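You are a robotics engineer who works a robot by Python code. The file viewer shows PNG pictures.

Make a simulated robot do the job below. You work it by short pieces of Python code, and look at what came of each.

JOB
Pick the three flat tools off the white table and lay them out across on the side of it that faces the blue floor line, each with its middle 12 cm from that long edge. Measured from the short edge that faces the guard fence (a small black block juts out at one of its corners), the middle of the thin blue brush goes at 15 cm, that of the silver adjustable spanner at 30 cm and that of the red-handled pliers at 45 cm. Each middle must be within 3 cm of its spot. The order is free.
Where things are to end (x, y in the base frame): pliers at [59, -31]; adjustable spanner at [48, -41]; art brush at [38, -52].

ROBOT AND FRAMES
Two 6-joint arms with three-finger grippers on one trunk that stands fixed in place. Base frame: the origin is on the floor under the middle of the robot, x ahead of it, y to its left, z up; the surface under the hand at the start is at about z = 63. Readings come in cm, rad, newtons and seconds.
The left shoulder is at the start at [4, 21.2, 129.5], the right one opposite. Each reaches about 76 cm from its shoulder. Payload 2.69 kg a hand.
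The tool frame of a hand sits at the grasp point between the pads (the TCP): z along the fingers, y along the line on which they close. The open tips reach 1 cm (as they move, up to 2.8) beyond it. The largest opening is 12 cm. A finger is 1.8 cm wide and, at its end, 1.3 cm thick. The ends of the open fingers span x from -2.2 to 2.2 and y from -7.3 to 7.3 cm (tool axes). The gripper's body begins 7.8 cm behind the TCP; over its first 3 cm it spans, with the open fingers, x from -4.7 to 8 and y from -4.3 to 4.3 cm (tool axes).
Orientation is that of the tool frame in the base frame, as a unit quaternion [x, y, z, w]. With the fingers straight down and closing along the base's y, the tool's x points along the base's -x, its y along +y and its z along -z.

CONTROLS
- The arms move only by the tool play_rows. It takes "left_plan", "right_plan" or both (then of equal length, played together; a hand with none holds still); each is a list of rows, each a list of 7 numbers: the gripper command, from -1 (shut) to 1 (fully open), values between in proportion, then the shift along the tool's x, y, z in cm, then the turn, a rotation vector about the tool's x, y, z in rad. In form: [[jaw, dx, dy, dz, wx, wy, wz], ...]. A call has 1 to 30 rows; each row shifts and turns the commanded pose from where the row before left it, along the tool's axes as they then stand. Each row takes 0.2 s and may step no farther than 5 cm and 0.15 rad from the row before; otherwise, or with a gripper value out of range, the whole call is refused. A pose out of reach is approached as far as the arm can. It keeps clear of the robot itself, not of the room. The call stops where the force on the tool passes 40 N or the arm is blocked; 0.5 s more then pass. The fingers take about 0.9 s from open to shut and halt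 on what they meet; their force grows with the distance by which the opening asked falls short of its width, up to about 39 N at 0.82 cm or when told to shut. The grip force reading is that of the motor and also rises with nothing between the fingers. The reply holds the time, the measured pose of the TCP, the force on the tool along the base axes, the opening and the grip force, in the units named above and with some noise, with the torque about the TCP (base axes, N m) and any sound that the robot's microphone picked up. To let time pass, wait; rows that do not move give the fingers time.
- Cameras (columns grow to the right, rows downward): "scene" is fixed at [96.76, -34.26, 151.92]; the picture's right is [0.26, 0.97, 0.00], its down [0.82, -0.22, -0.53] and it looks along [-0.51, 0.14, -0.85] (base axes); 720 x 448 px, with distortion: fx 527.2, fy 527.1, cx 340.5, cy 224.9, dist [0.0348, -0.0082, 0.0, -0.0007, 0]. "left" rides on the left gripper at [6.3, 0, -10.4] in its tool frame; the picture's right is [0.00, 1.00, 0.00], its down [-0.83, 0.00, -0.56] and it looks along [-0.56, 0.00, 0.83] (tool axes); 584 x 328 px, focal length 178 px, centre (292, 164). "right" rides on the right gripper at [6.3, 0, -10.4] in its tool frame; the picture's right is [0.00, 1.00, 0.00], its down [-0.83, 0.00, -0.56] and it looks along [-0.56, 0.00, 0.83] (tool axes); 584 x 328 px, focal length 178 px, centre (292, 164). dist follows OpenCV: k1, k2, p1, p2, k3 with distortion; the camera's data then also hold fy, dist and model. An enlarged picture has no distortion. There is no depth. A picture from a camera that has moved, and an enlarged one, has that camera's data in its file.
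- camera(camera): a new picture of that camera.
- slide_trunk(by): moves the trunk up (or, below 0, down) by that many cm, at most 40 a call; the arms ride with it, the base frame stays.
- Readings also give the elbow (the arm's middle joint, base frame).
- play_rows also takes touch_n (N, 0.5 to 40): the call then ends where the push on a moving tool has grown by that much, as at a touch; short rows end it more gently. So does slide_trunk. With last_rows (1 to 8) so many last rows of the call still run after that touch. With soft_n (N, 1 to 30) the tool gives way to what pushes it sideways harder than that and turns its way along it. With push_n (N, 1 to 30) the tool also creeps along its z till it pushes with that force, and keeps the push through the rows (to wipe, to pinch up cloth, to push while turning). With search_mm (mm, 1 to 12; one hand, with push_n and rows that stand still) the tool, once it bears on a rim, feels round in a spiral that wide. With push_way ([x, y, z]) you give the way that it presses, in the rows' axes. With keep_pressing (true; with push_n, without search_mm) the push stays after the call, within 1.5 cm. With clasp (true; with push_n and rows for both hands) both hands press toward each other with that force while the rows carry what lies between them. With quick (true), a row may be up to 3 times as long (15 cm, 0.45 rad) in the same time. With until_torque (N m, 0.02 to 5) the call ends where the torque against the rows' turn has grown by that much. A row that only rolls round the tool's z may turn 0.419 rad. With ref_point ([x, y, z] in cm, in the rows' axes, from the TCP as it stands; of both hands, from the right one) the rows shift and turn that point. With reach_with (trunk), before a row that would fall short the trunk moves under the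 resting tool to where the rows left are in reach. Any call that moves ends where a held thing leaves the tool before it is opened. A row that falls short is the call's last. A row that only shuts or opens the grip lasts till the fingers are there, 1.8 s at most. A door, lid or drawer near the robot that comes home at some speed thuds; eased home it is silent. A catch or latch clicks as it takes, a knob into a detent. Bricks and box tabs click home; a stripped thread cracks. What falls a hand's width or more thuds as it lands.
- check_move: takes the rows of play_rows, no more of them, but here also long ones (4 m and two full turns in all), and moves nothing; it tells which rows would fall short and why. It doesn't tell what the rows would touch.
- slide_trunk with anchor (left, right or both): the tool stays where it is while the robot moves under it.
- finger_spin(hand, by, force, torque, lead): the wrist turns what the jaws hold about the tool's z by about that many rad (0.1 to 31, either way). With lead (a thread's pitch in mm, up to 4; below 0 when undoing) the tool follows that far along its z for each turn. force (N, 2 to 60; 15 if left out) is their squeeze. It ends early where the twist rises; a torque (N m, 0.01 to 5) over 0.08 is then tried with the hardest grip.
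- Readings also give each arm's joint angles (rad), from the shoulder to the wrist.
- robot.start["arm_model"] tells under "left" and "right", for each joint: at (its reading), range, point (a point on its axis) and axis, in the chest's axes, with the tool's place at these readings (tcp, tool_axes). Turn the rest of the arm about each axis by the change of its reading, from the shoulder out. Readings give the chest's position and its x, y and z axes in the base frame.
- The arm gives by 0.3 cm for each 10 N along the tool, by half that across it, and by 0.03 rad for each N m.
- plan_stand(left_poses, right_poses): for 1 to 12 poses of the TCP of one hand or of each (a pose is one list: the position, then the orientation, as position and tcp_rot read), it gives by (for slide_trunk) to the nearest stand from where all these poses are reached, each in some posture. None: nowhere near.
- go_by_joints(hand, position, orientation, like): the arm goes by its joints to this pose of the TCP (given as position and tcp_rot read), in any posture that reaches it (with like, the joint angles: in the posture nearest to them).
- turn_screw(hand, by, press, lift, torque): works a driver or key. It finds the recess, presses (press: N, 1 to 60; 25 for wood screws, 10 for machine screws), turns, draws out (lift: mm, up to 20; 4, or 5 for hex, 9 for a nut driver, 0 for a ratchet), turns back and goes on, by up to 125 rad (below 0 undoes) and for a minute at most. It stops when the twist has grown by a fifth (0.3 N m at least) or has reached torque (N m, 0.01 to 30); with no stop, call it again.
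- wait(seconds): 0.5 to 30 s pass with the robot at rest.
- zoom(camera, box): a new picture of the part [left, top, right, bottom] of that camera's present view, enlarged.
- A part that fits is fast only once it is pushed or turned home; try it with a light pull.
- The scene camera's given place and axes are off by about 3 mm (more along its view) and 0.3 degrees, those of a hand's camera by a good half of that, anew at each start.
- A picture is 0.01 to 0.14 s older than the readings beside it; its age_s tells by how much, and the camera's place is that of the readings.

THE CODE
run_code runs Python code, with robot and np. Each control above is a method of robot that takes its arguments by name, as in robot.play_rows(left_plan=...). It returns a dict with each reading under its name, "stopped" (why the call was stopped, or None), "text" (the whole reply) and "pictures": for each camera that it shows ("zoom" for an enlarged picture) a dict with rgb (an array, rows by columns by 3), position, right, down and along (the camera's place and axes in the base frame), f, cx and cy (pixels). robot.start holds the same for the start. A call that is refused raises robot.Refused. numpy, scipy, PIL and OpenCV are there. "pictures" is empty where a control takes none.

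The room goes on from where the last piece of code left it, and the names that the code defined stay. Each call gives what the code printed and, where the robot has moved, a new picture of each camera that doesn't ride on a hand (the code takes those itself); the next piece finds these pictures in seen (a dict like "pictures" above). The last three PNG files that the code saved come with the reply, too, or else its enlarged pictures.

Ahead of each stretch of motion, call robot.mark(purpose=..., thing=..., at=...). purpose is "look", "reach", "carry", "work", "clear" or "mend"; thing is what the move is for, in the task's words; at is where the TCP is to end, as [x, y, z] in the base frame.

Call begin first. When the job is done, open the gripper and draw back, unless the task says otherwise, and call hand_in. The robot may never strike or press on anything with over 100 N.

Request:
begin()

```text
The code runs in /workdir/runs/start0.
time_s: 0.0
left_position: [45.5, 21.22, 91.55]
left_tcp_rot: [0.0, 1.0, 0.0, 0.0]
left_ft_force: [-0.5, -0.1, 1.0]
left_wrist_torque: [0.01, -0.03, 0.02]
left_width: 11.99
left_finger_force: 0.1
left_joint angles: [0.581, 0.0, 0.0, 1.401, 0.0, -1.983, 0.0]
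left_elbow: [22.73, 21.38, 106.37]
right_position: [22.47, -31.99, 91.57]
right_tcp_rot: [0.0, 1.0, -0.001, -0.001]
right_ft_force: [0.4, -0.7, -0.3]
right_wrist_torque: [-0.02, -0.02, 0.02]
right_width: 11.99
right_finger_force: 0.0
right_joint angles: [-0.271, 0.806, 0.0, 2.325, 0.805, -1.834, 0.538]
right_elbow: [1.16, -42.26, 109.49]
trunk travel left (down, up): [-42.2, 7.5]
chest position: [-0.04, 0.03, 129.56]
chest axes: [[1.0, 0.0, -0.0002], [0.0, 1.0, 0.0001], [0.0002, -0.0001, 1.0]]
at 0 s; pictures: scene
```

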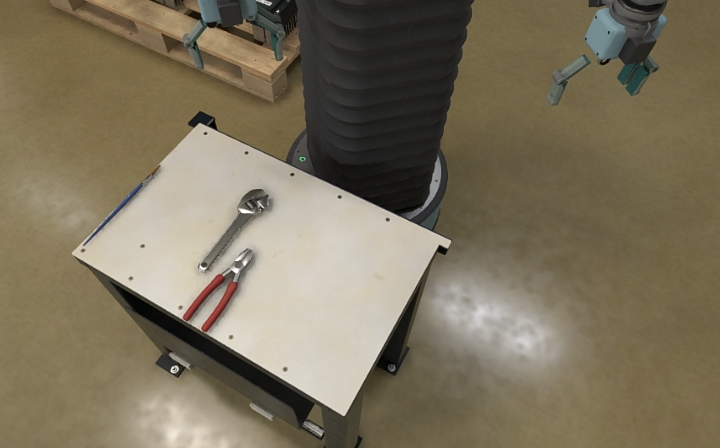

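```python
from PIL import Image
import cv2, json
print({k:(v if k not in('pictures',) else None) for k,v in robot.start.items()})
p=robot.start['pictures']['scene']
print({k:v for k,v in p.items() if k!='rgb'})
def save(pic,name,scale=1):
    im=Image.fromarray(pic['rgb'])
    if scale!=1: im=im.resize((int(im.width*scale),int(im.height*scale)),Image.LANCZOS)
    im.save(name)
save(p,'s0.png',2)
r=robot.camera(camera='right'); pr0=r['pictures']['right']; save(pr0,'r0.png',2)
r=robot.camera(camera='left'); pl0=r['pictures']['left']; save(pl0,'l0.png',2)
print({k:v for k,v in pr0.items() if k!='rgb'})
```

```text
{'stopped': None, 'text': 'time_s: 0.0\nleft_position: [45.5, 21.22, 91.55]\nleft_tcp_rot: [0.0, 1.0, 0.0, 0.0]\nleft_ft_force: [-0.5, -0.1, 1.0]\nleft_wrist_torque: [0.01, -0.03, 0.02]\nleft_width: 11.99\nleft_finger_force: 0.1\nleft_joint angles: [0.581, 0.0, 0.0, 1.401, 0.0, -1.983, 0.0]\nleft_elbow: [22.73, 21.38, 106.37]\nright_position: [22.47, -31.99, 91.57]\nright_tcp_rot: [0.0, 1.0, -0.001, -0.001]\nright_ft_force: [0.4, -0.7, -0.3]\nright_wrist_torque: [-0.02, -0.02, 0.02]\nright_width: 11.99\nright_finger_force: 0.0\nright_joint angles: [-0.271, 0.806, 0.0, 2.325, 0.805, -1.834, 0.538]\nright_elbow: [1.16, -42.26, 109.49]\ntrunk travel left (down, up): [-42.2, 7.5]\nchest position: [-0.04, 0.03, 129.56]\nchest axes: [[1.0, 0.0, -0.0002], [0.0, 1.0, 0.0001], [0.0002, -0.0001, 1.0]]', 'time_s': 0.0, 'left_position': [45.5, 21.22, 91.55], 'left_tcp_rot': [0.0, 1.0, 0.0, 0.0], 'left_ft_force': [-0.5, -0.1, 1.0], 'left_wrist_torque': [0.01, -0.03, 0.02], 'left_width': 11.99, 'left_finger_force': 0.1, 'left_joint angles': [0.581, 0.0, 0.0, 1.401, 0.0, -1.983, 0.0], 'left_elbow': [22.73, 21.38, 106.37], 'right_position': [22.47, -31.99, 91.57], 'right_tcp_rot':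 [0.0, 1.0, -0.001, -0.001], 'right_ft_force': [0.4, -0.7, -0.3], 'right_wrist_torque': [-0.02, -0.02, 0.02], 'right_width': 11.99, 'right_finger_force': 0.0, 'right_joint angles': [-0.271, 0.806, 0.0, 2.325, 0.805, -1.834, 0.538], 'right_elbow': [1.16, -42.26, 109.49], 'trunk travel left (down, up)': [-42.2, 7.5], 'chest position': [-0.04, 0.03, 129.56], 'chest axes': [[1.0, 0.0, -0.0002], [0.0, 1.0, 0.0001], [0.0002, -0.0001, 1.0]], 'pictures': None, 'arm_model': {'left': {'at': [0.58172, 0.0, 0.0, 1.40167, 0.0, -1.98339, 0.0], 'range': [[-1.15192, 2.96706], [-0.40143, 2.56563], [0.0, 0.0], [0.03491, 2.51327], [-2.86234, 2.86234], [-2.00713, 2.00713], [-3.00197, 3.00197]], 'point': [[3.98, 14.75, 0.01], [3.98, 21.22, 0.01], [8.81, 21.22, -7.34], [22.41, 21.22, -22.96], [30.52, 21.22, -22.43], [45.4, 21.22, -15.92], [45.4, 21.22, -21.42]], 'axis': [[0.0, -1.0, 0.0001], [0.8355, 0.0001, 0.5495], [0.0, 0.0, 0.0], [0.0, -1.0, 0.0001], [-0.916, 0.0, -0.4011], [0.0, -1.0, 0.0], [-0.0001, 0.0, 1.0]], 'slides': [False, False, False, False, False, False, False], 'tcp': [45.4, 21.22, -37.96], 'tool_axes': [[-1.0, 0.0, -0.0001], [0.0, 1.0, 0.0], [0.0001, 0.0, -1.0]]}, 'right': {'at': [-0.2714, 0.80669, 0.0, 2.32408, 0.80512, -1.83452, 0.53739], 'range': [[-1.15192, 2.96706], [-0.40143, 2.56563], [0.0, 0.0], [0.03491, 2.51327], [-2.86234, 2.86234], [-2.00713, 2.00713], [-3.00197, 3.00197]], 'point': [[3.98, -14.73, 0.01], [3.98, -21.19, 0.01], [2.35, -27.54, -5.85], [1.22, -42.36, -20.27], [9.01, -40.04, -20.13], [22.49, -32.02, -15.9], [22.48, -32.02, -21.4]], 'axis': [[0.0, -1.0, 0.0001], [-0.9634, 0.0, 0.2679], [0.0, 0.0, 0.0], [0.1934, -0.6919, 0.6956], [0.8296, 0.4938, 0.2605], [0.5116, -0.8592, -0.0005], [-0.0004, 0.0003, -1.0]], 'slides': [False, False, False, False, False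, False, False], 'tcp': [22.48, -32.01, -37.94], 'tool_axes': [[-1.0, 0.0003, 0.0004], [0.0003, 1.0, 0.0003], [-0.0004, 0.0003, -1.0]]}}}
{'position': array([ 96.76, -34.26, 151.92]), 'right': array([0.2581, 0.9661, 0.    ]), 'down': array([ 0.8179, -0.2185, -0.5322]), 'along': array([-0.5142,  0.1374, -0.8466]), 'f': 527.2, 'cx': 340.5, 'cy': 224.9, 'fy': 527.1, 'dist': array([ 0.0348, -0.0082,  0.    , -0.0007,  0.    ]), 'model': 'radial', 'age_s': 0.037}
{'position': array([ 16.23, -32.06, 102.04]), 'right': array([-5.4e-03,  1.0e+00,  6.0e-04]), 'down': array([0.8316, 0.0042, 0.5553]), 'along': array([ 0.5553,  0.0035, -0.8316]), 'f': 178.0, 'cx': 292.0, 'cy': 164.0, 'age_s': 0.026}
at 0 s; pictures: s0.png, r0.png, l0.png
```

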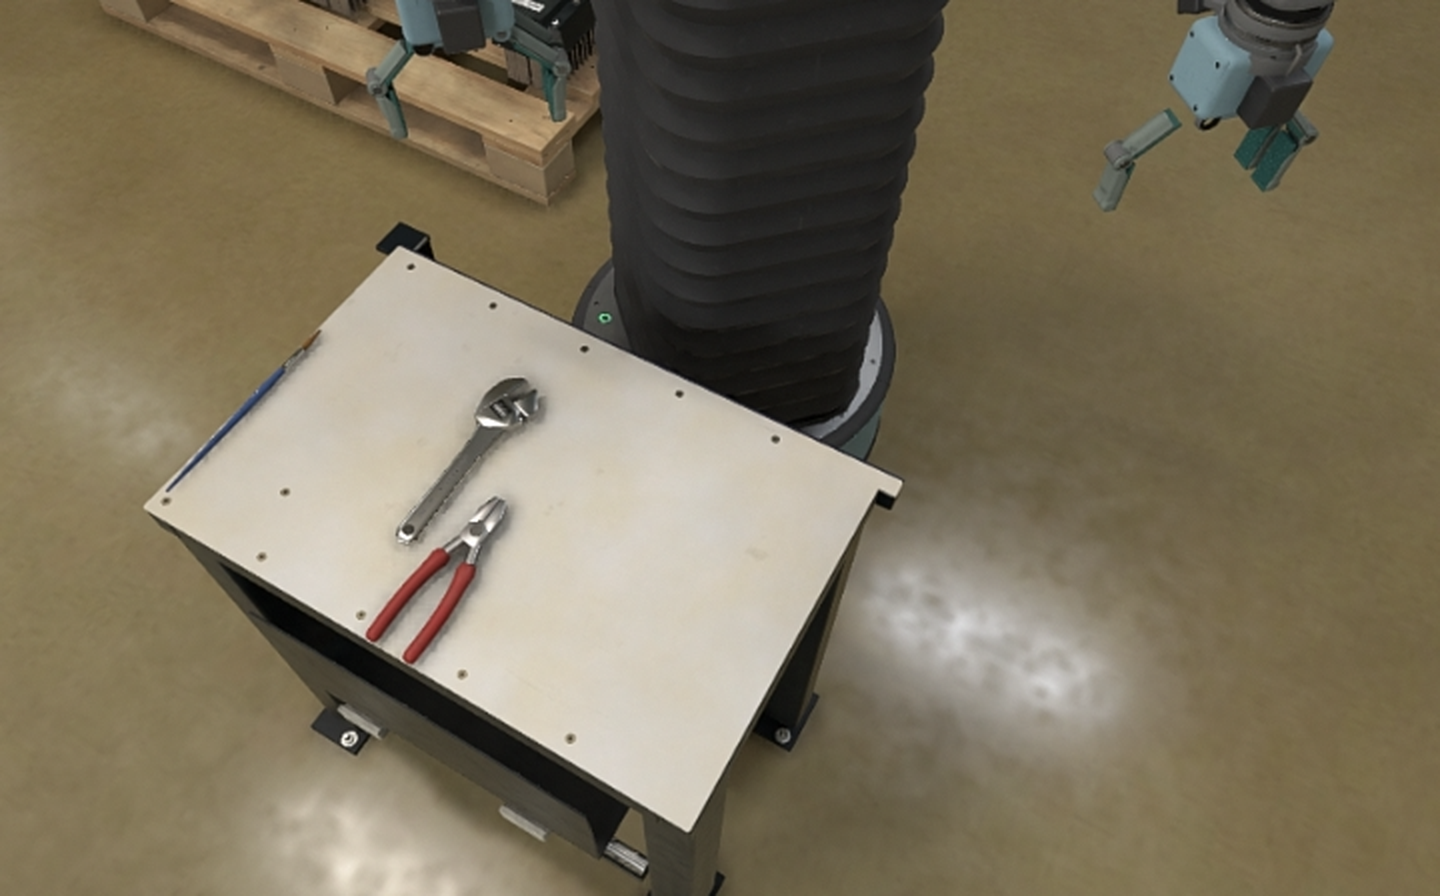

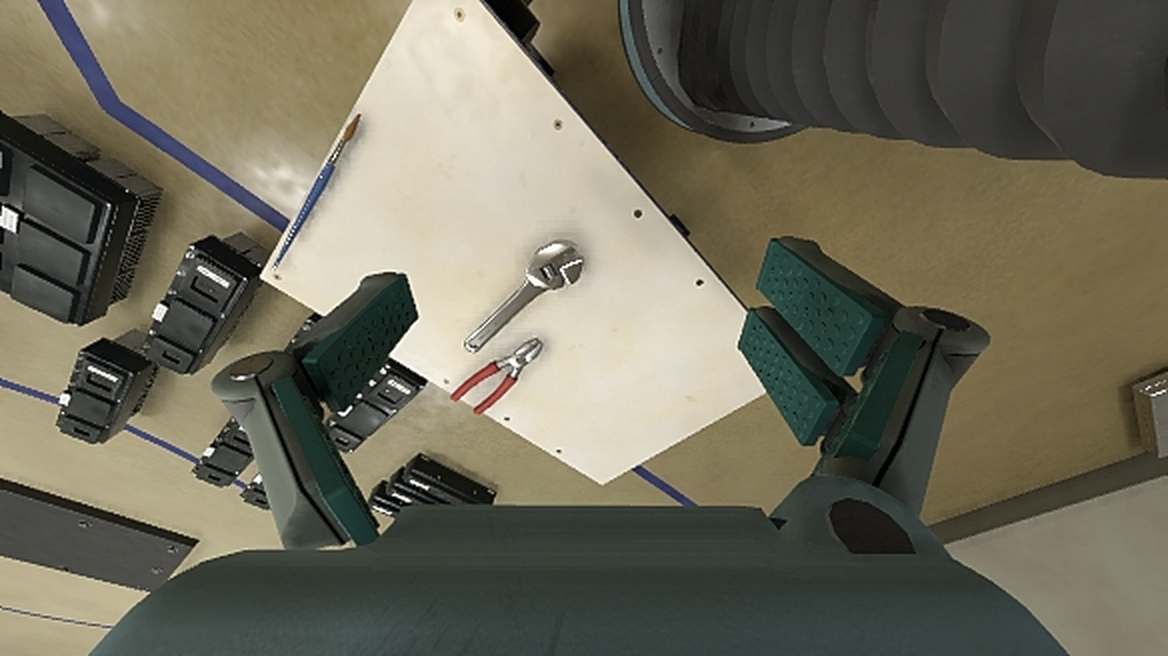

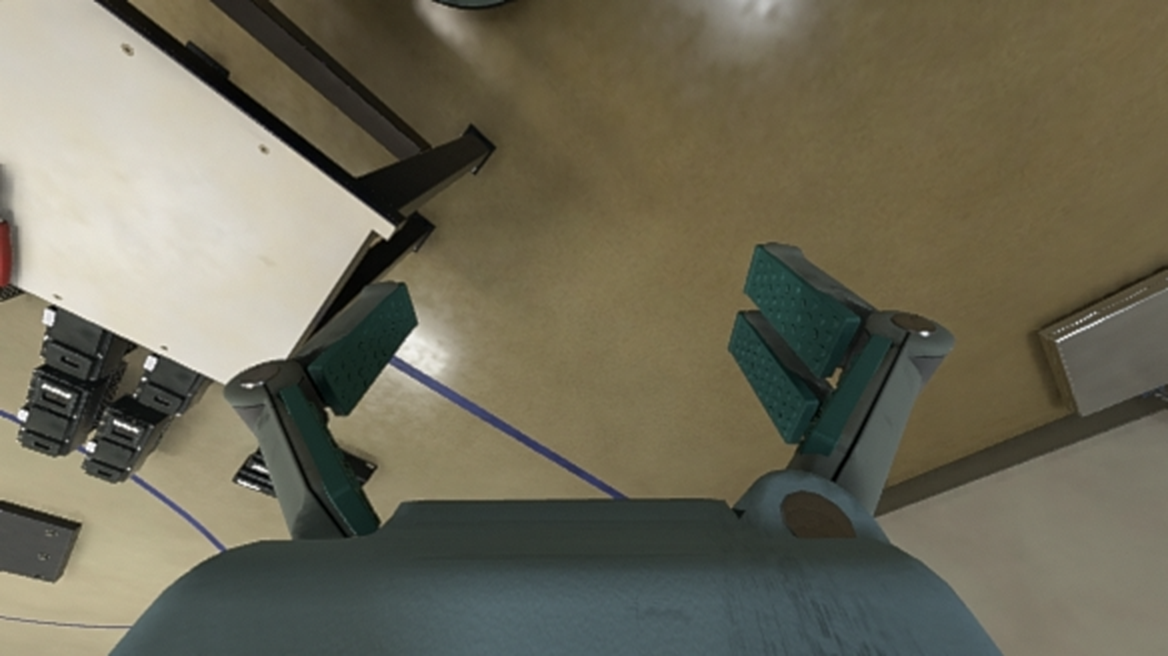

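```python
def ray(p,u,v):
    x=(u-p['cx'])/p['f']; y=(v-p['cy'])/p.get('fy',p['f'])
    if 'dist' in p and p['dist'] is not None:
        K=np.array([[p['f'],0,p['cx']],[0,p.get('fy',p['f']),p['cy']],[0,0,1]])
        x,y=cv2.undistortPoints(np.array([[[u,v]]],float),K,np.array(p['dist']))[0,0]
    d=np.array(p['along'])+x*np.array(p['right'])+y*np.array(p['down'])
    return np.array(p['position'],float),d/np.linalg.norm(d)
def onz(p,u,v,z):
    o,d=ray(p,u,v); return o+d*(z-o[2])/d[2]
def tri(obs):
    A=np.zeros((3,3));b=np.zeros(3);R=[]
    for p,u,v in obs:
        o,d=ray(p,u,v);M=np.eye(3)-np.outer(d,d);A+=M;b+=M@o;R.append((o,M))
    X=np.linalg.solve(A,b)
    return X,[round(float(np.linalg.norm(M@(X-o))),2) for o,M in R]
def proj(p,X):
    d=np.array(X,float)-p['position']; z=d@p['along']; x=d@p['right']/z; y=d@p['down']/z
    if 'dist' in p and p['dist'] is not None:
        k1,k2,p1,p2,k3=p['dist']; r2=x*x+y*y; c=1+k1*r2+k2*r2*r2
        x,y=x*c+2*p1*x*y+p2*(r2+2*x*x), y*c+p1*(r2+2*y*y)+2*p2*x*y
    return np.array([p['cx']+p['f']*x,p['cy']+p.get('fy',p['f'])*y])
np.set_printoptions(precision=2,suppress=True)
ps0=p
zb=robot.zoom(camera='scene',box=[60,150,200,270])['pictures']['zoom']; save(zb,'zb.png')
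zs=robot.zoom(camera='scene',box=[170,175,300,285])['pictures']['zoom']; save(zs,'zs.png')
zp=robot.zoom(camera='scene',box=[160,235,290,345])['pictures']['zoom']; save(zp,'zp.png')
for z in (zb,zs,zp): print(z['rgb'].shape,{k:v for k,v in z.items() if k!='rgb'})
```

```text
(450, 720, 3) {'position': array([ 96.76, -34.26, 151.92]), 'right': array([0.26, 0.97, 0.  ]), 'down': array([ 0.82, -0.22, -0.53]), 'along': array([-0.51,  0.14, -0.85]), 'f': 1983.8, 'cx': 1145.6, 'cy': 280.7, 'age_s': 0.037}
(450, 720, 3) {'position': array([ 96.76, -34.26, 151.92]), 'right': array([0.26, 0.97, 0.  ]), 'down': array([ 0.82, -0.22, -0.53]), 'along': array([-0.51,  0.14, -0.85]), 'f': 2157.5, 'cx': 790.1, 'cy': 204.2, 'age_s': 0.037}
(450, 720, 3) {'position': array([ 96.76, -34.26, 151.92]), 'right': array([0.26, 0.97, 0.  ]), 'down': array([ 0.82, -0.22, -0.53]), 'along': array([-0.51,  0.14, -0.85]), 'f': 2160.8, 'cx': 831.2, 'cy': -41.3, 'age_s': 0.037}
at 0 s; pictures: zb.png, zs.png, zp.png
```

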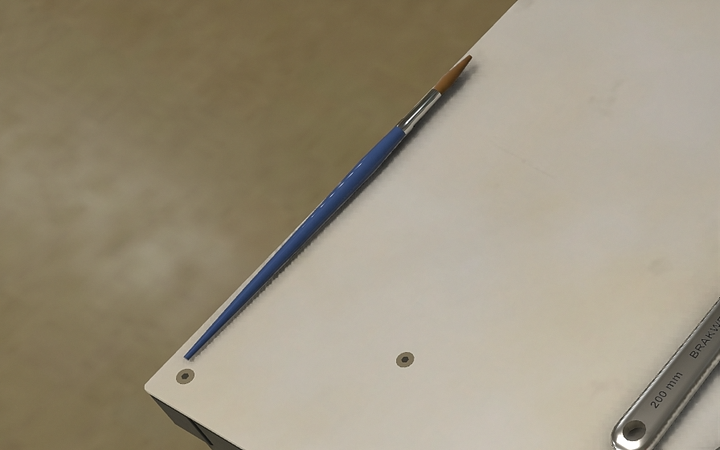

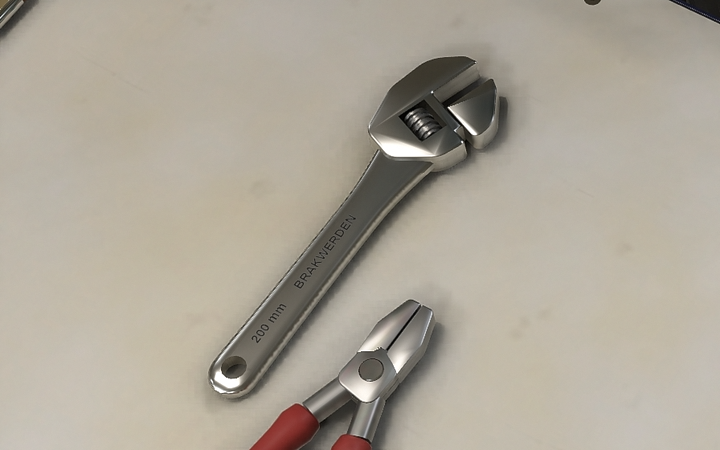

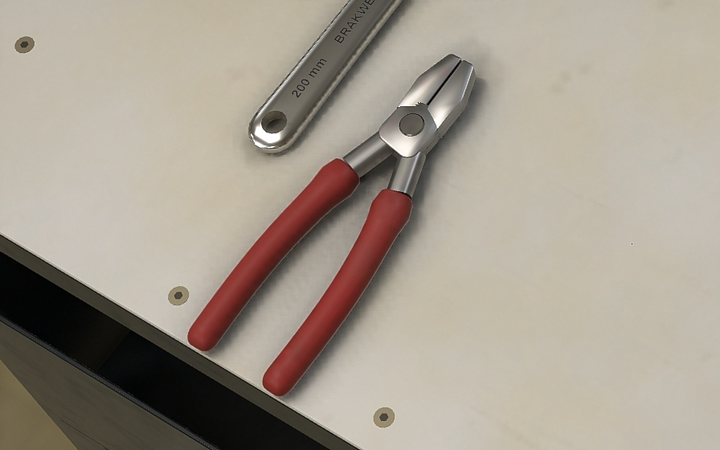

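```python
rb=robot.zoom(camera='right',box=[110,40,240,155])['pictures']['zoom']; save(rb,'rb.png')
rs=robot.zoom(camera='right',box=[200,100,370,235])['pictures']['zoom']; save(rs,'rs.png')
zt=robot.zoom(camera='scene',box=[170,100,410,250])['pictures']['zoom']; save(zt,'zt.png')
# screws
S=[(411,267),(493,305.5),(584.5,349),(679.5,394),(775.5,439.5)]
Rr=[(460,14),(558,124),(638,213),(699,283)]
for s in S: print('scene',onz(ps0,s[0]/2,s[1]/2,63))
for s in Rr: print('right',onz(pr0,s[0]/2,s[1]/2,63))
for s,r in zip(S[1:],Rr): print(tri([(ps0,s[0]/2,s[1]/2),(pr0,r[0]/2,r[1]/2)]))
for c in [(399,246),(144,508),(689,832),(902,481)]: print('corner',onz(ps0,c[0]/2,c[1]/2,63))
```

```text
scene [ 11.76 -42.66  63.  ]
scene [ 19.56 -34.79  63.  ]
scene [ 27.93 -26.45  63.  ]
scene [ 36.15 -18.22  63.  ]
scene [ 44.02 -10.36  63.  ]
right [ 11.02 -42.36  63.  ]
right [ 18.92 -34.5   63.  ]
right [ 27.27 -26.12  63.  ]
right [ 35.65 -17.94  63.  ]
(array([ 11.96, -39.16,  57.34]), [4.78, 4.78])
(array([ 20.32, -30.35,  54.48]), [4.75, 4.75])
(array([ 30.18, -20.65,  53.77]), [4.02, 4.02])
(array([ 39.98, -11.51,  54.75]), [3.26, 3.26])
corner [  8.28 -43.56  63.  ]
corner [ 35.87 -71.01  63.  ]
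corner [ 78.18 -28.62  63.  ]
corner [51.8  0.1 63. ]
at 0 s; pictures: rb.png, rs.png, zt.png
```

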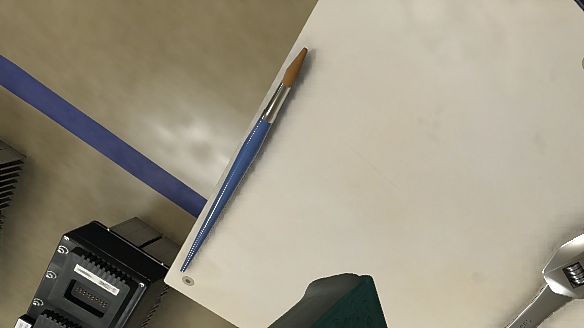

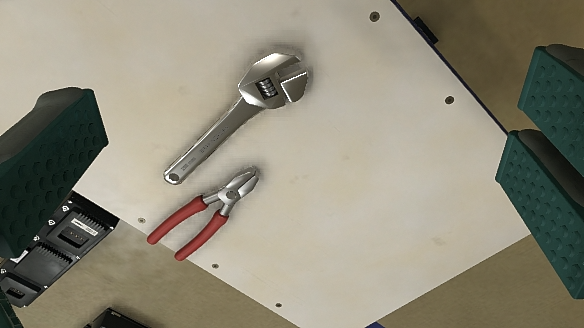

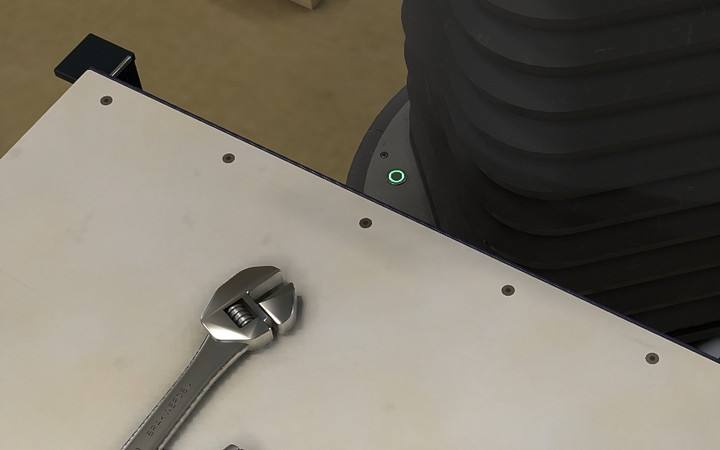

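```python
for s,r in zip(S,Rr): print(tri([(ps0,s[0]/2,s[1]/2),(pr0,r[0]/2,r[1]/2)]))
print('zoomed')
print(tri([(zt,365.5,223),(rs,374,16.5)]))
print(tri([(zt,508,290),(rs,449.5,100)]))
print(tri([(zp,178,295.5),(rs,141.5,220.5)]))
print(tri([(zp,384,417),(rs,215,266)]))
print(tri([(zb,185,376),(rb,188,280.5)]))
print(tri([(zt,508,290),(rs,449.5,100),(pl0,127/2,49/2)]))
print(tri([(zt,652,358),(pl0,264/2,149/2)]))
print('brush tip',tri([(zb,470,57),(rb,305,48)]))
print('brush end',tri([(zb,187,358),(rb,183,270)]))
print('brush ferrule',tri([(zb,401,130),(rb,267,121)]))
print('spanner hole',tri([(zs,234,367),(rs,173,177)]))
print('pliers pivot',tri([(zp,411,124),(rs,231,194)]))
print('pliers h1',tri([(zp,202,339),(rs,152,239)]))
print('pliers h2',tri([(zp,276,384),(rs,180,256)]))
```

```text
(array([ 10.88, -42.68,  62.04]), [0.07, 0.07])
(array([ 18.96, -34.67,  62.29]), [0.12, 0.12])
(array([ 27.44, -26.21,  62.41]), [0.18, 0.18])
(array([ 35.84, -17.99,  62.62]), [0.17, 0.17])
zoomed
(array([ 27.49, -26.25,  62.46]), [0.16, 0.16])
(array([ 35.76, -17.95,  62.59]), [0.21, 0.21])
(array([ 52.15, -52.31,  62.65]), [0.07, 0.07])
(array([ 60.12, -44.3 ,  62.68]), [0.09, 0.09])
(array([ 35.28, -69.22,  62.56]), [0.03, 0.03])
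(array([ 35.88, -18.08,  62.9 ]), [0.17, 0.36, 0.25])
(array([ 43.89, -10.36,  62.93]), [0.01, 0.01])
brush tip (array([ 18.18, -53.18,  62.92]), [0.03, 0.03])
brush end (array([ 34.26, -69.07,  62.66]), [0.04, 0.04])
brush ferrule (array([ 22.6 , -57.26,  63.15]), [0.03, 0.03])
spanner hole (array([ 44.97, -47.02,  63.42]), [0.03, 0.03])
pliers pivot (array([ 46.99, -40.8 ,  63.87]), [0.13, 0.13])
pliers h1 (array([ 54.75, -51.39,  63.17]), [0.08, 0.08])
pliers h2 (array([ 57.68, -48.45,  63.22]), [0.15, 0.15])
at 0 s; pictures: none, as the robot has not moved
```

```python
ZT=62.6
A=onz(ps0,399/2,246/2,ZT);B=onz(zb,143,388,ZT);C=onz(ps0,689/2,832/2,ZT);D=onz(ps0,902/2,481/2,ZT)
print(A,B,C,D)
eL=(C-B)/np.linalg.norm(C-B); eS=(A-B)/np.linalg.norm(A-B)
print(eL,eS,np.linalg.norm(C-B),np.linalg.norm(A-B),np.degrees(np.arctan2(eL[1],eL[0])),np.degrees(np.arctan2(eS[1],eS[0])))
for d in (15,30,45): print(d,B+d*eL+12*eS)
def tab(X): 
    X=np.array(X); return np.array([(X-B)@eL,(X-B)@eS,X[2]-ZT])
def top(p,z,x0,x1,y0,y1,s=20):
    # table coordinates: cols = along long edge, rows = distance from long edge (up)
    a=np.arange(x0,x1,1/s);b=np.arange(y1,y0,-1/s)
    aa,bb=np.meshgrid(a,b)
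    P=B[None,None]+aa[...,None]*eL+bb[...,None]*eS; P[...,2]=z
    d=P-p['position']; zz=d@p['along']; x=d@p['right']/zz; y=d@p['down']/zz
    if 'dist' in p:
        k1,k2,p1,p2,k3=p['dist']; r2=x*x+y*y; c=1+k1*r2+k2*r2*r2
        x,y=x*c+2*p1*x*y+p2*(r2+2*x*x), y*c+p1*(r2+2*y*y)+2*p2*x*y
    im=cv2.remap(p['rgb'],(p['cx']+p['f']*x).astype('f4'),(p['cy']+p['f']*y).astype('f4'),cv2.INTER_CUBIC)
    im=np.ascontiguousarray(im)
    for g in range(int(np.ceil(x0/5))*5,int(x1),5):
        c=int((g-x0)*s); cv2.line(im,(c,0),(c,im.shape[0]),(0,160,0),1); cv2.putText(im,str(g),(c+2,12),0,0.45,(255,0,0))
    for g in range(int(np.ceil(y0/5))*5,int(y1),5):
        c=int((y1-g)*s); cv2.line(im,(0,c),(im.shape[1],c),(0,160,0),1); cv2.putText(im,str(g),(2,c-2),0,0.45,(255,0,0))
    return im
zall=robot.zoom(camera='scene',box=[50,140,370,345])['pictures']['zoom']
Image.fromarray(top(zall,ZT+0.6,-4,50,-4,35,24)).save('top.png')
for n,pp,u,v,z in [('brush tip',zb,470,57,63.0),('brush end',zb,187,358,62.8),('fer',zb,401,130,63.15),('sp end',zs,222,393,63.1),('sp tip',zs,483,70,63.4),('sp neck',zs,404,168,63.3),('pl tip',zp,461,58,63.3),('pl h1',zp,198,348,63.2),('pl h2',zp,273,393,63.2),('pivot',zp,411,124,63.8)]:
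    X=onz(pp,u,v,z); print(n,X,tab(X))
```

```text
[  7.89 -43.6   62.6 ] [ 35.5  -71.27  62.6 ] [ 78.1  -28.59  62.6 ] [51.6   0.25 62.6 ]
[0.71 0.71 0.  ] [-0.71  0.71  0.  ] 60.29978096875454 39.088403227111066 45.04797746711658 134.94298070996624
15 [ 37.62 -52.16  62.6 ]
30 [ 48.22 -41.54  62.6 ]
45 [ 58.81 -30.93  62.6 ]
brush tip [ 18.27 -53.14  63.  ] [ 0.66 25.    0.4 ]
brush end [ 34.39 -68.98  62.8 ] [0.83 2.4  0.2 ]
fer [ 22.63 -57.23  63.15] [ 0.84 19.02  0.55]
sp end [ 45.99 -47.8   63.1 ] [24.02  9.2   0.5 ]
sp tip [ 31.27 -32.79  63.4 ] [24.24 30.21  0.8 ]
sp neck [ 36.02 -37.63  63.3 ] [24.18 23.44  0.7 ]
pl tip [ 43.77 -38.14  63.3 ] [29.29 17.6   0.7 ]
pl h1 [ 55.11 -51.68  63.2 ] [27.71  0.01  0.6 ]
pl h2 [ 58.01 -48.78  63.2 ] [31.82  0.01  0.6 ]
pivot [ 46.92 -40.93  63.8 ] [29.54 13.4   1.2 ]
at 0 s; pictures: top.png
```

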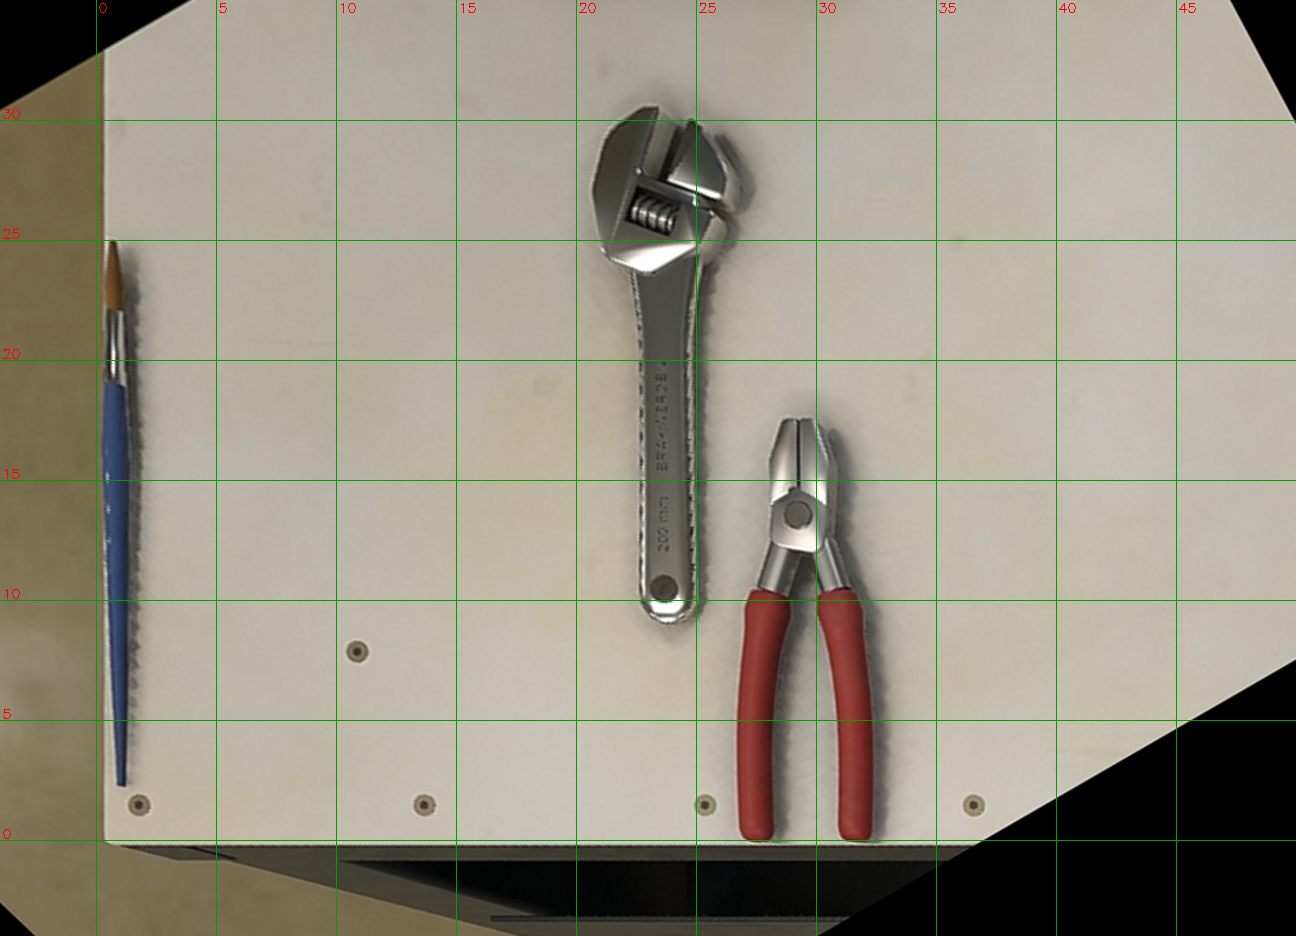

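```python
from scipy.spatial.transform import Rotation as Rot
from scipy.optimize import least_squares
def W(a,b,z): 
    X=B+a*eL+b*eS; X=X.copy(); X[2]=z; return X
def Rtool(yaw_deg=0,lean=0):
    R0=np.array([[-1,0,0],[0,1,0],[0,0,-1]],float).T
    return Rot.from_euler('z',-45+yaw_deg,degrees=True)*Rot.from_matrix(R0)*Rot.from_euler('y',lean,degrees=True)
def pose(a,b,z,yaw=0,lean=0): return [float(x) for x in list(W(a,b,z))+list(Rtool(yaw,lean).as_quat())]
M=robot.start['arm_model']['right']
def fk(q):
    Rr_=np.eye(3);t=np.zeros(3);pts=[]
    for i in range(7):
        ax=np.array(M['axis'][i]);pt=np.array(M['point'][i])
        pts.append(Rr_@pt+t)
        if np.linalg.norm(ax)<.5: continue
        Ri=Rot.from_rotvec(ax/np.linalg.norm(ax)*(q[i]-M['at'][i])).as_matrix()
        t=t+Rr_@(pt-Ri@pt);Rr_=Rr_@Ri
    return Rr_@np.array(M['tcp'])+t,Rr_@np.array(M['tool_axes']).T,pts
idx=[0,1,3,4,5,6]
def ik(ps,chest,q0=None):
    q0=np.array(M['at'] if q0 is None else q0)
    P=np.array(ps[:3])-np.array([0,0,chest]);Rt=Rot.from_quat(ps[3:])
    def f(x):
        q=np.zeros(7);q[idx]=x;p_,R_,_=fk(q)
        return np.r_[p_-P,30*(Rot.from_matrix(R_)*Rt.inv()).as_rotvec()]
    rg=np.array(M['range'])[idx]
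    s=least_squares(f,q0[idx],bounds=(rg[:,0],rg[:,1]))
    q=np.zeros(7);q[idx]=s.x
    return q,np.linalg.norm(s.fun),fk(q)[2][3]+[0,0,chest]
print(Rtool().as_matrix())
cands={'pl pick h':pose(29.5,8,65.4),'pl place h':pose(45,11.2,65.4),'pl pick p':pose(29.4,13.6,65.4),'pl place p':pose(45,16.8,65.4),'pl place p up':pose(45,16.8,71),
'sp pick':pose(23.8,20.5,65.4),'sp place':pose(30,12.7,65.4),'br pick':pose(.8,15.5,65.4),'br place':pose(15,13.8,65.4)}
for k,v in cands.items():
    r=robot.plan_stand(right_poses=[v]); print(k,np.array(v[:3]),r['text'])
    for ch in (110,105,100,95,90):
        q,e,el=ik(v,ch); print('    ',ch,q,round(e,2),el)
```

```text
[[-0.71  0.71  0.  ]
 [ 0.71  0.71  0.  ]
 [ 0.    0.   -1.  ]]
pl pick h [ 50.69 -44.73  65.4 ] by: None
     110 [ 1.01  0.43  0.    0.21  0.23 -1.21  0.35] 2.89 [ 28.03 -33.31  98.11]
     105 [ 1.1   0.44  0.    0.21  0.2  -1.33  0.34] 1.38 [ 28.88 -33.74  95.54]
     100 [ 1.2   0.46  0.    0.21  0.16 -1.44  0.34] 0.24 [ 29.54 -34.08  93.12]
     95 [ 1.15  0.48  0.    0.52  0.19 -1.71  0.37] 0.0 [ 28.87 -34.62  86.82]
     90 [ 1.2   0.49  0.    0.62  0.18 -1.86  0.38] 0.0 [ 29.14 -34.91  83.24]
pl place h [ 59.38 -31.49  65.4 ] by: None
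     110 [ 1.07  0.17  0.    0.21  0.08 -1.18  0.61] 6.0 [ 30.67 -26.16  98.59]
     105 [ 1.16  0.18  0.    0.21  0.07 -1.29  0.61] 4.55 [ 31.52 -26.32  95.93]
     100 [ 1.24  0.18  0.    0.21  0.06 -1.39  0.61] 3.45 [ 32.19 -26.44  93.41]
     95 [ 1.34  0.18  0.    0.21  0.04 -1.5   0.61] 2.72 [ 32.66 -26.53  90.99]
     90 [ 1.43  0.18  0.    0.21  0.03 -1.59  0.6 ] 2.35 [ 32.9  -26.57  88.63]
pl pick p [ 46.66 -40.83  65.4 ] by: -30.0
     110 [ 0.76  0.41  0.    0.67  0.29 -1.47  0.47] 0.0 [ 24.56 -32.76  92.41]
     105 [ 0.73  0.44  0.    0.92  0.33 -1.69  0.52] 0.0 [ 23.69 -33.73  87.08]
     100 [ 0.76  0.47  0.    1.07  0.35 -1.87  0.56] 0.0 [ 23.89 -34.54  82.91]
     95 [ 0.82  0.49  0.    1.15  0.37 -2.01  0.57] 0.24 [ 24.78 -35.11  79.51]
     90 [ 1.01  0.48  0.    0.95  0.29 -2.01  0.49] 2.93 [ 27.45 -34.82  78.57]
pl place p [ 55.42 -27.53  65.4 ] by: None
     110 [ 1.05  0.11  0.    0.21  0.06 -1.22  0.67] 2.53 [ 30.68 -24.48  98.05]
     105 [ 1.14  0.12  0.    0.21  0.05 -1.34  0.67] 1.01 [ 31.63 -24.6   95.49]
     100 [ 1.16  0.12  0.    0.37  0.05 -1.53  0.67] 0.0 [ 31.81 -24.73  91.07]
     95 [ 1.14  0.13  0.    0.62  0.05 -1.77  0.68] 0.0 [ 31.6  -24.88  85.49]
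     90 [ 1.2   0.13  0.    0.7   0.05 -1.91  0.68] 0.0 [ 32.1  -24.96  82.14]
pl place p up [ 55.42 -27.53  71.  ] by: None
     110 [ 1.15  0.12  0.    0.21  0.05 -1.35  0.67] 0.86 [ 31.74 -24.61 100.79]
     105 [ 1.15  0.12  0.    0.42  0.05 -1.58  0.67] 0.0 [ 31.68 -24.75  95.67]
     100 [ 1.15  0.13  0.    0.64  0.05 -1.79  0.68] 0.0 [ 31.64 -24.9   90.61]
     95 [ 1.21  0.13  0.    0.71  0.05 -1.92  0.68] 0.0 [ 32.18 -24.96  87.42]
     90 [ 1.32  0.13  0.    0.69  0.04 -2.01  0.68] 0.07 [ 32.83 -24.95  85.46]
sp pick [ 37.83 -39.91  65.4 ] by: -30.0
     110 [ 0.3   0.54  0.    1.37  0.51 -1.7   0.68] 0.0 [ 14.09 -36.15  86.75]
     105 [ 0.32  0.6   0.    1.52  0.59 -1.86  0.76] 0.0 [ 14.31 -37.72  82.94]
     100 [ 0.38  0.66  0.    1.63  0.67 -2.    0.83] 0.0 [ 15.14 -39.13  79.5 ]
     95 [ 0.37  0.8   0.    1.74  0.87 -2.01  0.93] 2.12 [ 14.06 -42.14  76.94]
     90 [ 0.39  0.95  0.    1.85  1.09 -2.01  1.05] 3.76 [ 12.95 -45.05  75.28]
sp place [ 47.72 -41.05  65.4 ] by: -30.0
     110 [ 0.87  0.39  0.    0.46  0.25 -1.38  0.43] 0.0 [ 26.47 -32.4   94.67]
     105 [ 0.79  0.43  0.    0.81  0.3  -1.65  0.49] 0.0 [ 24.95 -33.36  88.3 ]
     100 [ 0.81  0.46  0.    0.98  0.32 -1.83  0.53] 0.0 [ 24.96 -34.13  83.9 ]
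     95 [ 0.87  0.48  0.    1.07  0.33 -1.98  0.54] 0.0 [ 25.64 -34.69  80.33]
     90 [ 1.03  0.47  0.    0.93  0.27 -2.01  0.49] 2.0 [ 27.84 -34.53  79.06]
br pick [ 25.11 -59.73  65.4 ] by: -20.0
     110 [-0.01  1.05  0.    1.    1.12 -1.29  0.28] 0.0 [  6.58 -46.56  95.29]
     105 [-0.17  1.23  0.    1.18  1.32 -1.28  0.41] 0.0 [  5.02 -48.83  94.9 ]
     100 [-0.53  1.57  0.    1.29  1.74 -1.07  0.46] 0.31 [  6.37 -50.51  98.6 ]
     95 [-0.33  1.57  0.    1.25  1.69 -1.29  0.44] 1.9 [  6.6  -50.51  94.11]
     90 [-0.12  1.57  0.    1.22  1.62 -1.51  0.44] 2.72 [  6.74 -50.5   89.69]
br place [ 36.35 -50.88  65.4 ] by: -40.0
     110 [ 0.39  0.73  0.    1.    0.67 -1.52  0.42] 0.0 [ 14.8  -40.76  90.85]
     105 [ 0.37  0.81  0.    1.19  0.75 -1.66  0.51] 0.0 [ 13.8  -42.51  87.23]
     100 [ 0.39  0.89  0.    1.31  0.83 -1.79  0.58] 0.0 [ 13.55 -44.01  84.05]
     95 [ 0.45  0.96  0.    1.39  0.89 -1.91  0.63] 0.0 [ 13.89 -45.13  81.02]
     90 [ 0.52  1.02  0.    1.45  0.97 -2.01  0.67] 0.63 [ 13.94 -46.23  78.14]
at 0 s; pictures: scene
```

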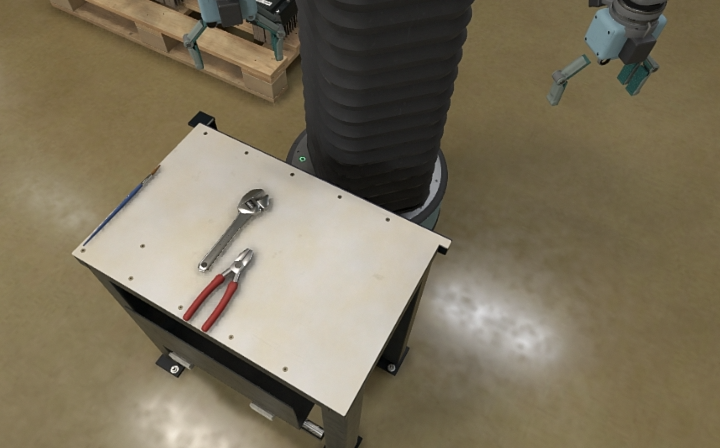

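```python
for lean in (0,-3,-5,-7,-10):
    for (a,b) in ((45,16.8),(44.5,17.4),(45,14.5)):
        v=[pose(a,b,65.5,0,lean),pose(a,b,70,0,lean)]
        r=robot.plan_stand(right_poses=v)
        print(lean,a,b,r['text'],[ (ch,round(ik(v[0],ch)[0][3],2),round(ik(v[0],ch)[1],2)) for ch in (105,103,100,97)])
print()
for ch in (100,102,104,106,108):
    print(ch)
    for k,v in {'pl pick up':pose(29.4,13.6,73,0,-6),'sp pick':pose(23.8,21,65.4),'sp pick up':pose(23.8,21,71),'sp pick up l':pose(23.8,21,72,0,-6),'br pick':pose(.8,15.5,65.4),'br pick up':pose(.8,15.5,72),'br place up':pose(15,13.8,72)}.items():
        q,e,el=ik(v,ch); print('    ',k,q,round(e,2),el)
```

```text
0 45 16.8 by: None [(105, np.float64(0.21), np.float64(0.99)), (103, np.float64(0.21), np.float64(0.49)), (100, np.float64(0.38), np.float64(0.0)), (97, np.float64(0.56), np.float64(0.0))]
0 44.5 17.4 by: None [(105, np.float64(0.21), np.float64(0.38)), (103, np.float64(0.36), np.float64(0.0)), (100, np.float64(0.59), np.float64(0.0)), (97, np.float64(0.7), np.float64(0.0))]
0 45 14.5 by: None [(105, np.float64(0.21), np.float64(2.42)), (103, np.float64(0.21), np.float64(1.92)), (100, np.float64(0.21), np.float64(1.3)), (97, np.float64(0.21), np.float64(0.81))]
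-3 45 16.8 by: None [(105, np.float64(0.21), np.float64(0.29)), (103, np.float64(0.41), np.float64(0.0)), (100, np.float64(0.61), np.float64(0.0)), (97, np.float64(0.72), np.float64(0.0))]
-3 44.5 17.4 by: None [(105, np.float64(0.45), np.float64(0.0)), (103, np.float64(0.6), np.float64(0.0)), (100, np.float64(0.73), np.float64(0.0)), (97, np.float64(0.82), np.float64(0.0))]
-3 45 14.5 by: None [(105, np.float64(0.21), np.float64(1.71)), (103, np.float64(0.21), np.float64(1.21)), (100, np.float64(0.21), np.float64(0.57)), (97, np.float64(0.21), np.float64(0.07))]
-5 45 16.8 by: None [(105, np.float64(0.38), np.float64(0.0)), (103, np.float64(0.56), np.float64(0.0)), (100, np.float64(0.71), np.float64(0.0)), (97, np.float64(0.8), np.float64(0.0))]
-5 44.5 17.4 by: None [(105, np.float64(0.58), np.float64(0.0)), (103, np.float64(0.7), np.float64(0.0)), (100, np.float64(0.81), np.float64(0.0)), (97, np.float64(0.89), np.float64(0.0))]
-5 45 14.5 by: None [(105, np.float64(0.21), np.float64(1.25)), (103, np.float64(0.21), np.float64(0.75)), (100, np.float64(0.21), np.float64(0.1)), (97, np.float64(0.48), np.float64(0.0))]
-7 45 16.8 by: None [(105, np.float64(0.54), np.float64(0.0)), (103, np.float64(0.66), np.float64(0.0)), (100, np.float64(0.79), np.float64(0.0)), (97, np.float64(0.87), np.float64(0.0))]
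-7 44.5 17.4 by: -30.0 [(105, np.float64(0.68), np.float64(0.0)), (103, np.float64(0.77), np.float64(0.0)), (100, np.float64(0.88), np.float64(0.0)), (97, np.float64(0.95), np.float64(0.0))]
-7 45 14.5 by: None [(105, np.float64(0.21), np.float64(0.8)), (103, np.float64(0.21), np.float64(0.29)), (100, np.float64(0.47), np.float64(0.0)), (97, np.float64(0.61), np.float64(0.0))]
-10 45 16.8 by: -30.0 [(105, np.float64(0.68), np.float64(0.0)), (103, np.float64(0.78), np.float64(0.0)), (100, np.float64(0.88), np.float64(0.0)), (97, np.float64(0.96), np.float64(0.0))]
-10 44.5 17.4 by: -30.0 [(105, np.float64(0.79), np.float64(0.0)), (103, np.float64(0.87), np.float64(0.0)), (100, np.float64(0.97), np.float64(0.0)), (97, np.float64(1.03), np.float64(0.0))]
-10 45 14.5 by: -40.0 [(105, np.float64(0.21), np.float64(0.15)), (103, np.float64(0.47), np.float64(0.0)), (100, np.float64(0.65), np.float64(0.0)), (97, np.float64(0.75), np.float64(0.0))]

100
     pl pick up [ 0.79  0.51  0.    1.29  0.35 -2.01  0.6 ] 1.48 [ 24.13 -35.44  83.95]
     sp pick [ 0.36  0.66  0.    1.66  0.68 -2.    0.84] 0.0 [ 14.83 -39.16  79.36]
     sp pick up [ 0.36  0.82  0.    1.78  0.92 -2.01  0.97] 2.35 [ 13.56 -42.68  82.31]
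     sp pick up l [ 0.34  0.83  0.    1.89  0.87 -2.01  1.02] 1.94 [ 13.09 -42.92  82.34]
     br pick [-0.53  1.57  0.    1.29  1.74 -1.07  0.46] 0.31 [  6.37 -50.51  98.6 ]
     br pick up [-0.27  1.57  0.    1.24  1.67 -1.36  0.44] 2.24 [  6.66 -50.5   99.29]
     br place up [ 0.48  0.97  0.    1.41  0.91 -1.96  0.64] 0.0 [ 14.13 -45.38  86.64]
102
     pl pick up [ 0.75  0.5   0.    1.32  0.35 -2.01  0.62] 0.24 [ 23.5  -35.23  85.01]
     sp pick [ 0.34  0.64  0.    1.62  0.65 -1.95  0.82] 0.0 [ 14.41 -38.62  80.69]
     sp pick up [ 0.36  0.76  0.    1.74  0.83 -2.01  0.92] 1.6 [ 14.04 -41.4   83.1 ]
     sp pick up l [ 0.33  0.77  0.    1.85  0.78 -2.01  0.97] 1.24 [ 13.41 -41.61  83.01]
     br pick [-0.33  1.39  0.    1.26  1.5  -1.2   0.46] 0.0 [  4.92 -50.04  96.21]
     br pick up [-0.35  1.57  0.    1.25  1.69 -1.27  0.44] 1.8 [  6.59 -50.51 101.06]
     br place up [ 0.45  0.95  0.    1.38  0.89 -1.9   0.62] 0.0 [ 13.85 -45.06  87.86]
104
     pl pick up [ 0.71  0.49  0.    1.31  0.34 -1.96  0.62] 0.0 [ 22.99 -35.01  86.27]
     sp pick [ 0.32  0.61  0.    1.58  0.61 -1.89  0.79] 0.0 [ 14.08 -38.03  82.07]
     sp pick up [ 0.36  0.7   0.    1.69  0.74 -2.01  0.88] 0.73 [ 14.53 -40.1   84.06]
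     sp pick up l [ 0.33  0.71  0.    1.82  0.69 -2.01  0.93] 0.42 [ 13.74 -40.27  83.82]
     br pick [-0.22  1.28  0.    1.21  1.37 -1.27  0.43] 0.0 [  4.88 -49.25  95.12]
     br pick up [-0.43  1.57  0.    1.26  1.71 -1.18  0.45] 1.23 [  6.5  -50.51 102.85]
     br place up [ 0.42  0.93  0.    1.36  0.87 -1.85  0.61] 0.0 [ 13.65 -44.65  89.07]
106
     pl pick up [ 0.68  0.48  0.    1.27  0.34 -1.9   0.61] 0.0 [ 22.55 -34.75  87.62]
     sp pick [ 0.3   0.59  0.    1.52  0.58 -1.83  0.76] 0.0 [ 13.85 -37.42  83.51]
     sp pick up [ 0.36  0.66  0.    1.65  0.68 -1.99  0.84] 0.0 [ 14.74 -39.05  85.22]
     sp pick up l [ 0.31  0.67  0.    1.78  0.63 -1.98  0.89] 0.0 [ 13.59 -39.37  84.93]
     br pick [-0.14  1.19  0.    1.15  1.27 -1.29  0.38] 0.0 [  5.22 -48.39  94.81]
     br pick up [-0.51  1.57  0.    1.28  1.73 -1.09  0.45] 0.54 [  6.4  -50.51 104.66]
     br place up [ 0.4   0.9   0.    1.32  0.84 -1.81  0.59] 0.0 [ 13.56 -44.17  90.29]
108
     pl pick up [ 0.66  0.47  0.    1.23  0.33 -1.84  0.61] 0.0 [ 22.2  -34.46  89.06]
     sp pick [ 0.29  0.56  0.    1.47  0.55 -1.77  0.73] 0.0 [ 13.71 -36.78  85.  ]
     sp pick up [ 0.33  0.63  0.    1.61  0.64 -1.94  0.81] 0.0 [ 14.34 -38.5   86.56]
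     sp pick up l [ 0.28  0.64  0.    1.75  0.6  -1.92  0.87] 0.0 [ 13.08 -38.79  86.23]
     br pick [-0.07  1.11  0.    1.08  1.19 -1.3   0.33] 0.0 [  5.8  -47.49  94.9 ]
     br pick up [-0.39  1.44  0.    1.28  1.57 -1.16  0.47] 0.0 [  5.14 -50.27 103.53]
     br place up [ 0.38  0.87  0.    1.28  0.81 -1.76  0.56] 0.0 [ 13.56 -43.63  91.52]
at 0 s; pictures: scene
```

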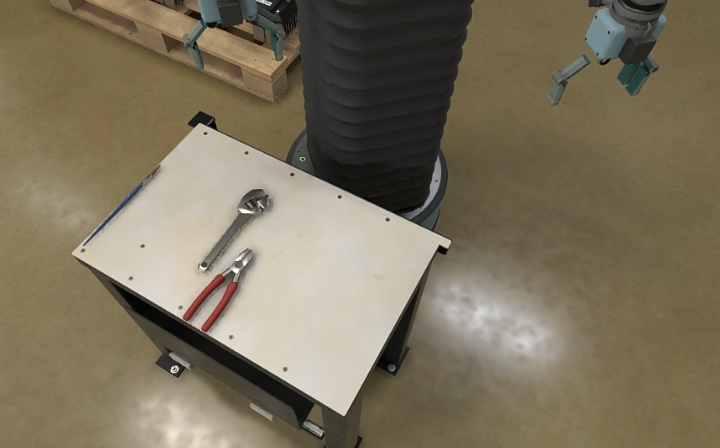

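```python
zg=robot.zoom(camera='scene',box=[170,0,300,80])['pictures']['zoom']; save(zg,'zg.png')
zg2=robot.zoom(camera='scene',box=[530,0,690,120])['pictures']['zoom']; save(zg2,'zg2.png')
zp2=robot.zoom(camera='scene',box=[190,235,290,300])['pictures']['zoom']; save(zp2,'zp2.png')
```

```text
at 0 s; pictures: zg.png, zg2.png, zp2.png
```

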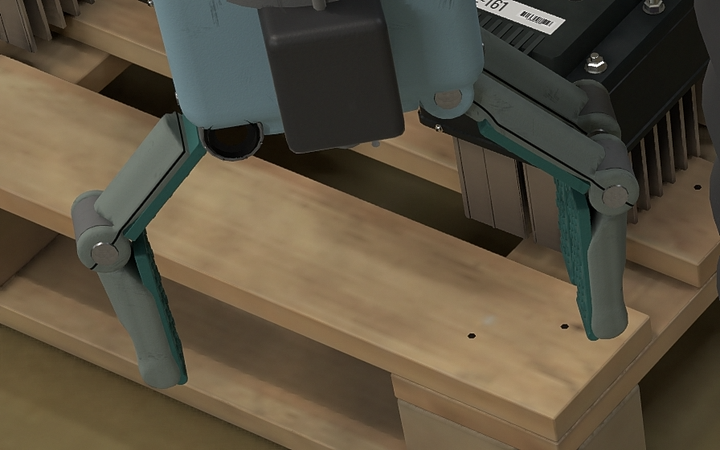

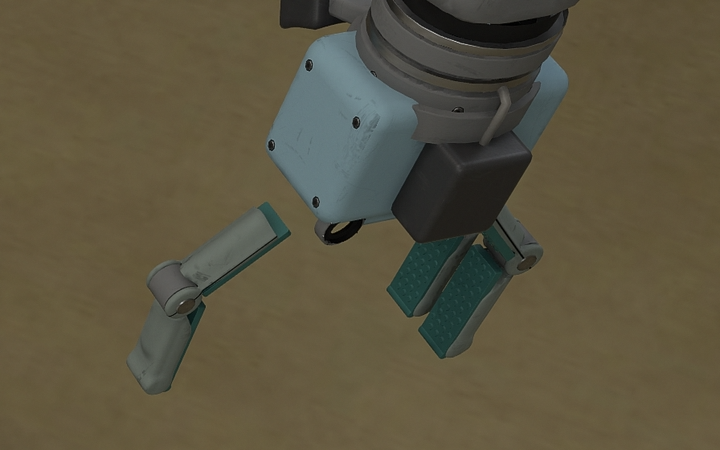

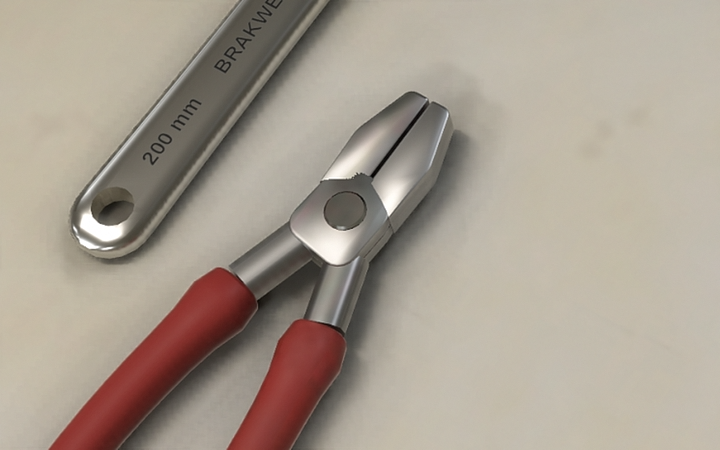

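```python
def onx(p,u,v,x):
    o,d=ray(p,u,v); return o+d*(x-o[0])/d[0]
T0=np.array(robot.start['right_position'])
for n,u,v,dx in [('pivot',448,99,2.6),('knuckle',614,195,2.2),('tip',594,339,2.2),('tip out',622,333,2.1),('knuckle1',104,252,.9),('tip1',186,384,.9)]:
    print(n,onx(zg,u,v,T0[0]+dx)-T0)
from scipy.spatial.transform import Slerp
state={'r':robot.start}
def cur():
    r=state['r']; return np.array(r['right_position']),Rot.from_quat(r['right_tcp_rot'])
def jaw(w): return float(np.clip(w/6-1,-1,1))
def rows_from(pts,start=None):
    p,R=cur() if start is None else start; rows=[]
    for P,Q,j in pts:
        rows.append([float(j)]+[float(x) for x in R.inv().apply(np.array(P)-p)]+[float(x) for x in (R.inv()*Q).as_rotvec()])
        p,R=np.array(P),Q
    return rows
for x in (45,47,49,50,51,52,53):
    ps=[x,-28,85]+list(Rtool().as_quat())
    q,e,el=ik(ps,129.56)
    r=robot.check_move(right_plan=rows_from([(ps[:3],Rtool(),1)]))
    print(x,q[3],round(e,2),r['text'])
```

```text
pivot [2.6  2.62 8.23]
knuckle [2.2  6.98 3.85]
tip [ 2.2   5.86 -1.22]
tip out [ 2.1   6.75 -1.26]
knuckle1 [ 0.9  -7.74  3.88]
tip1 [ 0.9  -6.5  -1.28]
45 1.187947599797686 0.0 every row is in reach
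47 1.0366195609741424 0.0 every row is in reach
49 0.8507578477444641 0.0 every row is in reach
50 0.7338667062491151 0.0 every row is in reach
51 0.5821677446478761 0.0 every row is in reach
52 0.26374534968161817 0.0 every row is in reach
53 0.20972576508178464 0.73 right hand would fall short: row 1 (row 1: the arm is stretched; short by 1.0 cm and 0.017 rad; the last pose is in reach with the trunk moved by -5.0 cm; with reach_with the robot looks for a place from which the rows are in reach)
at 0 s; pictures: scene
```

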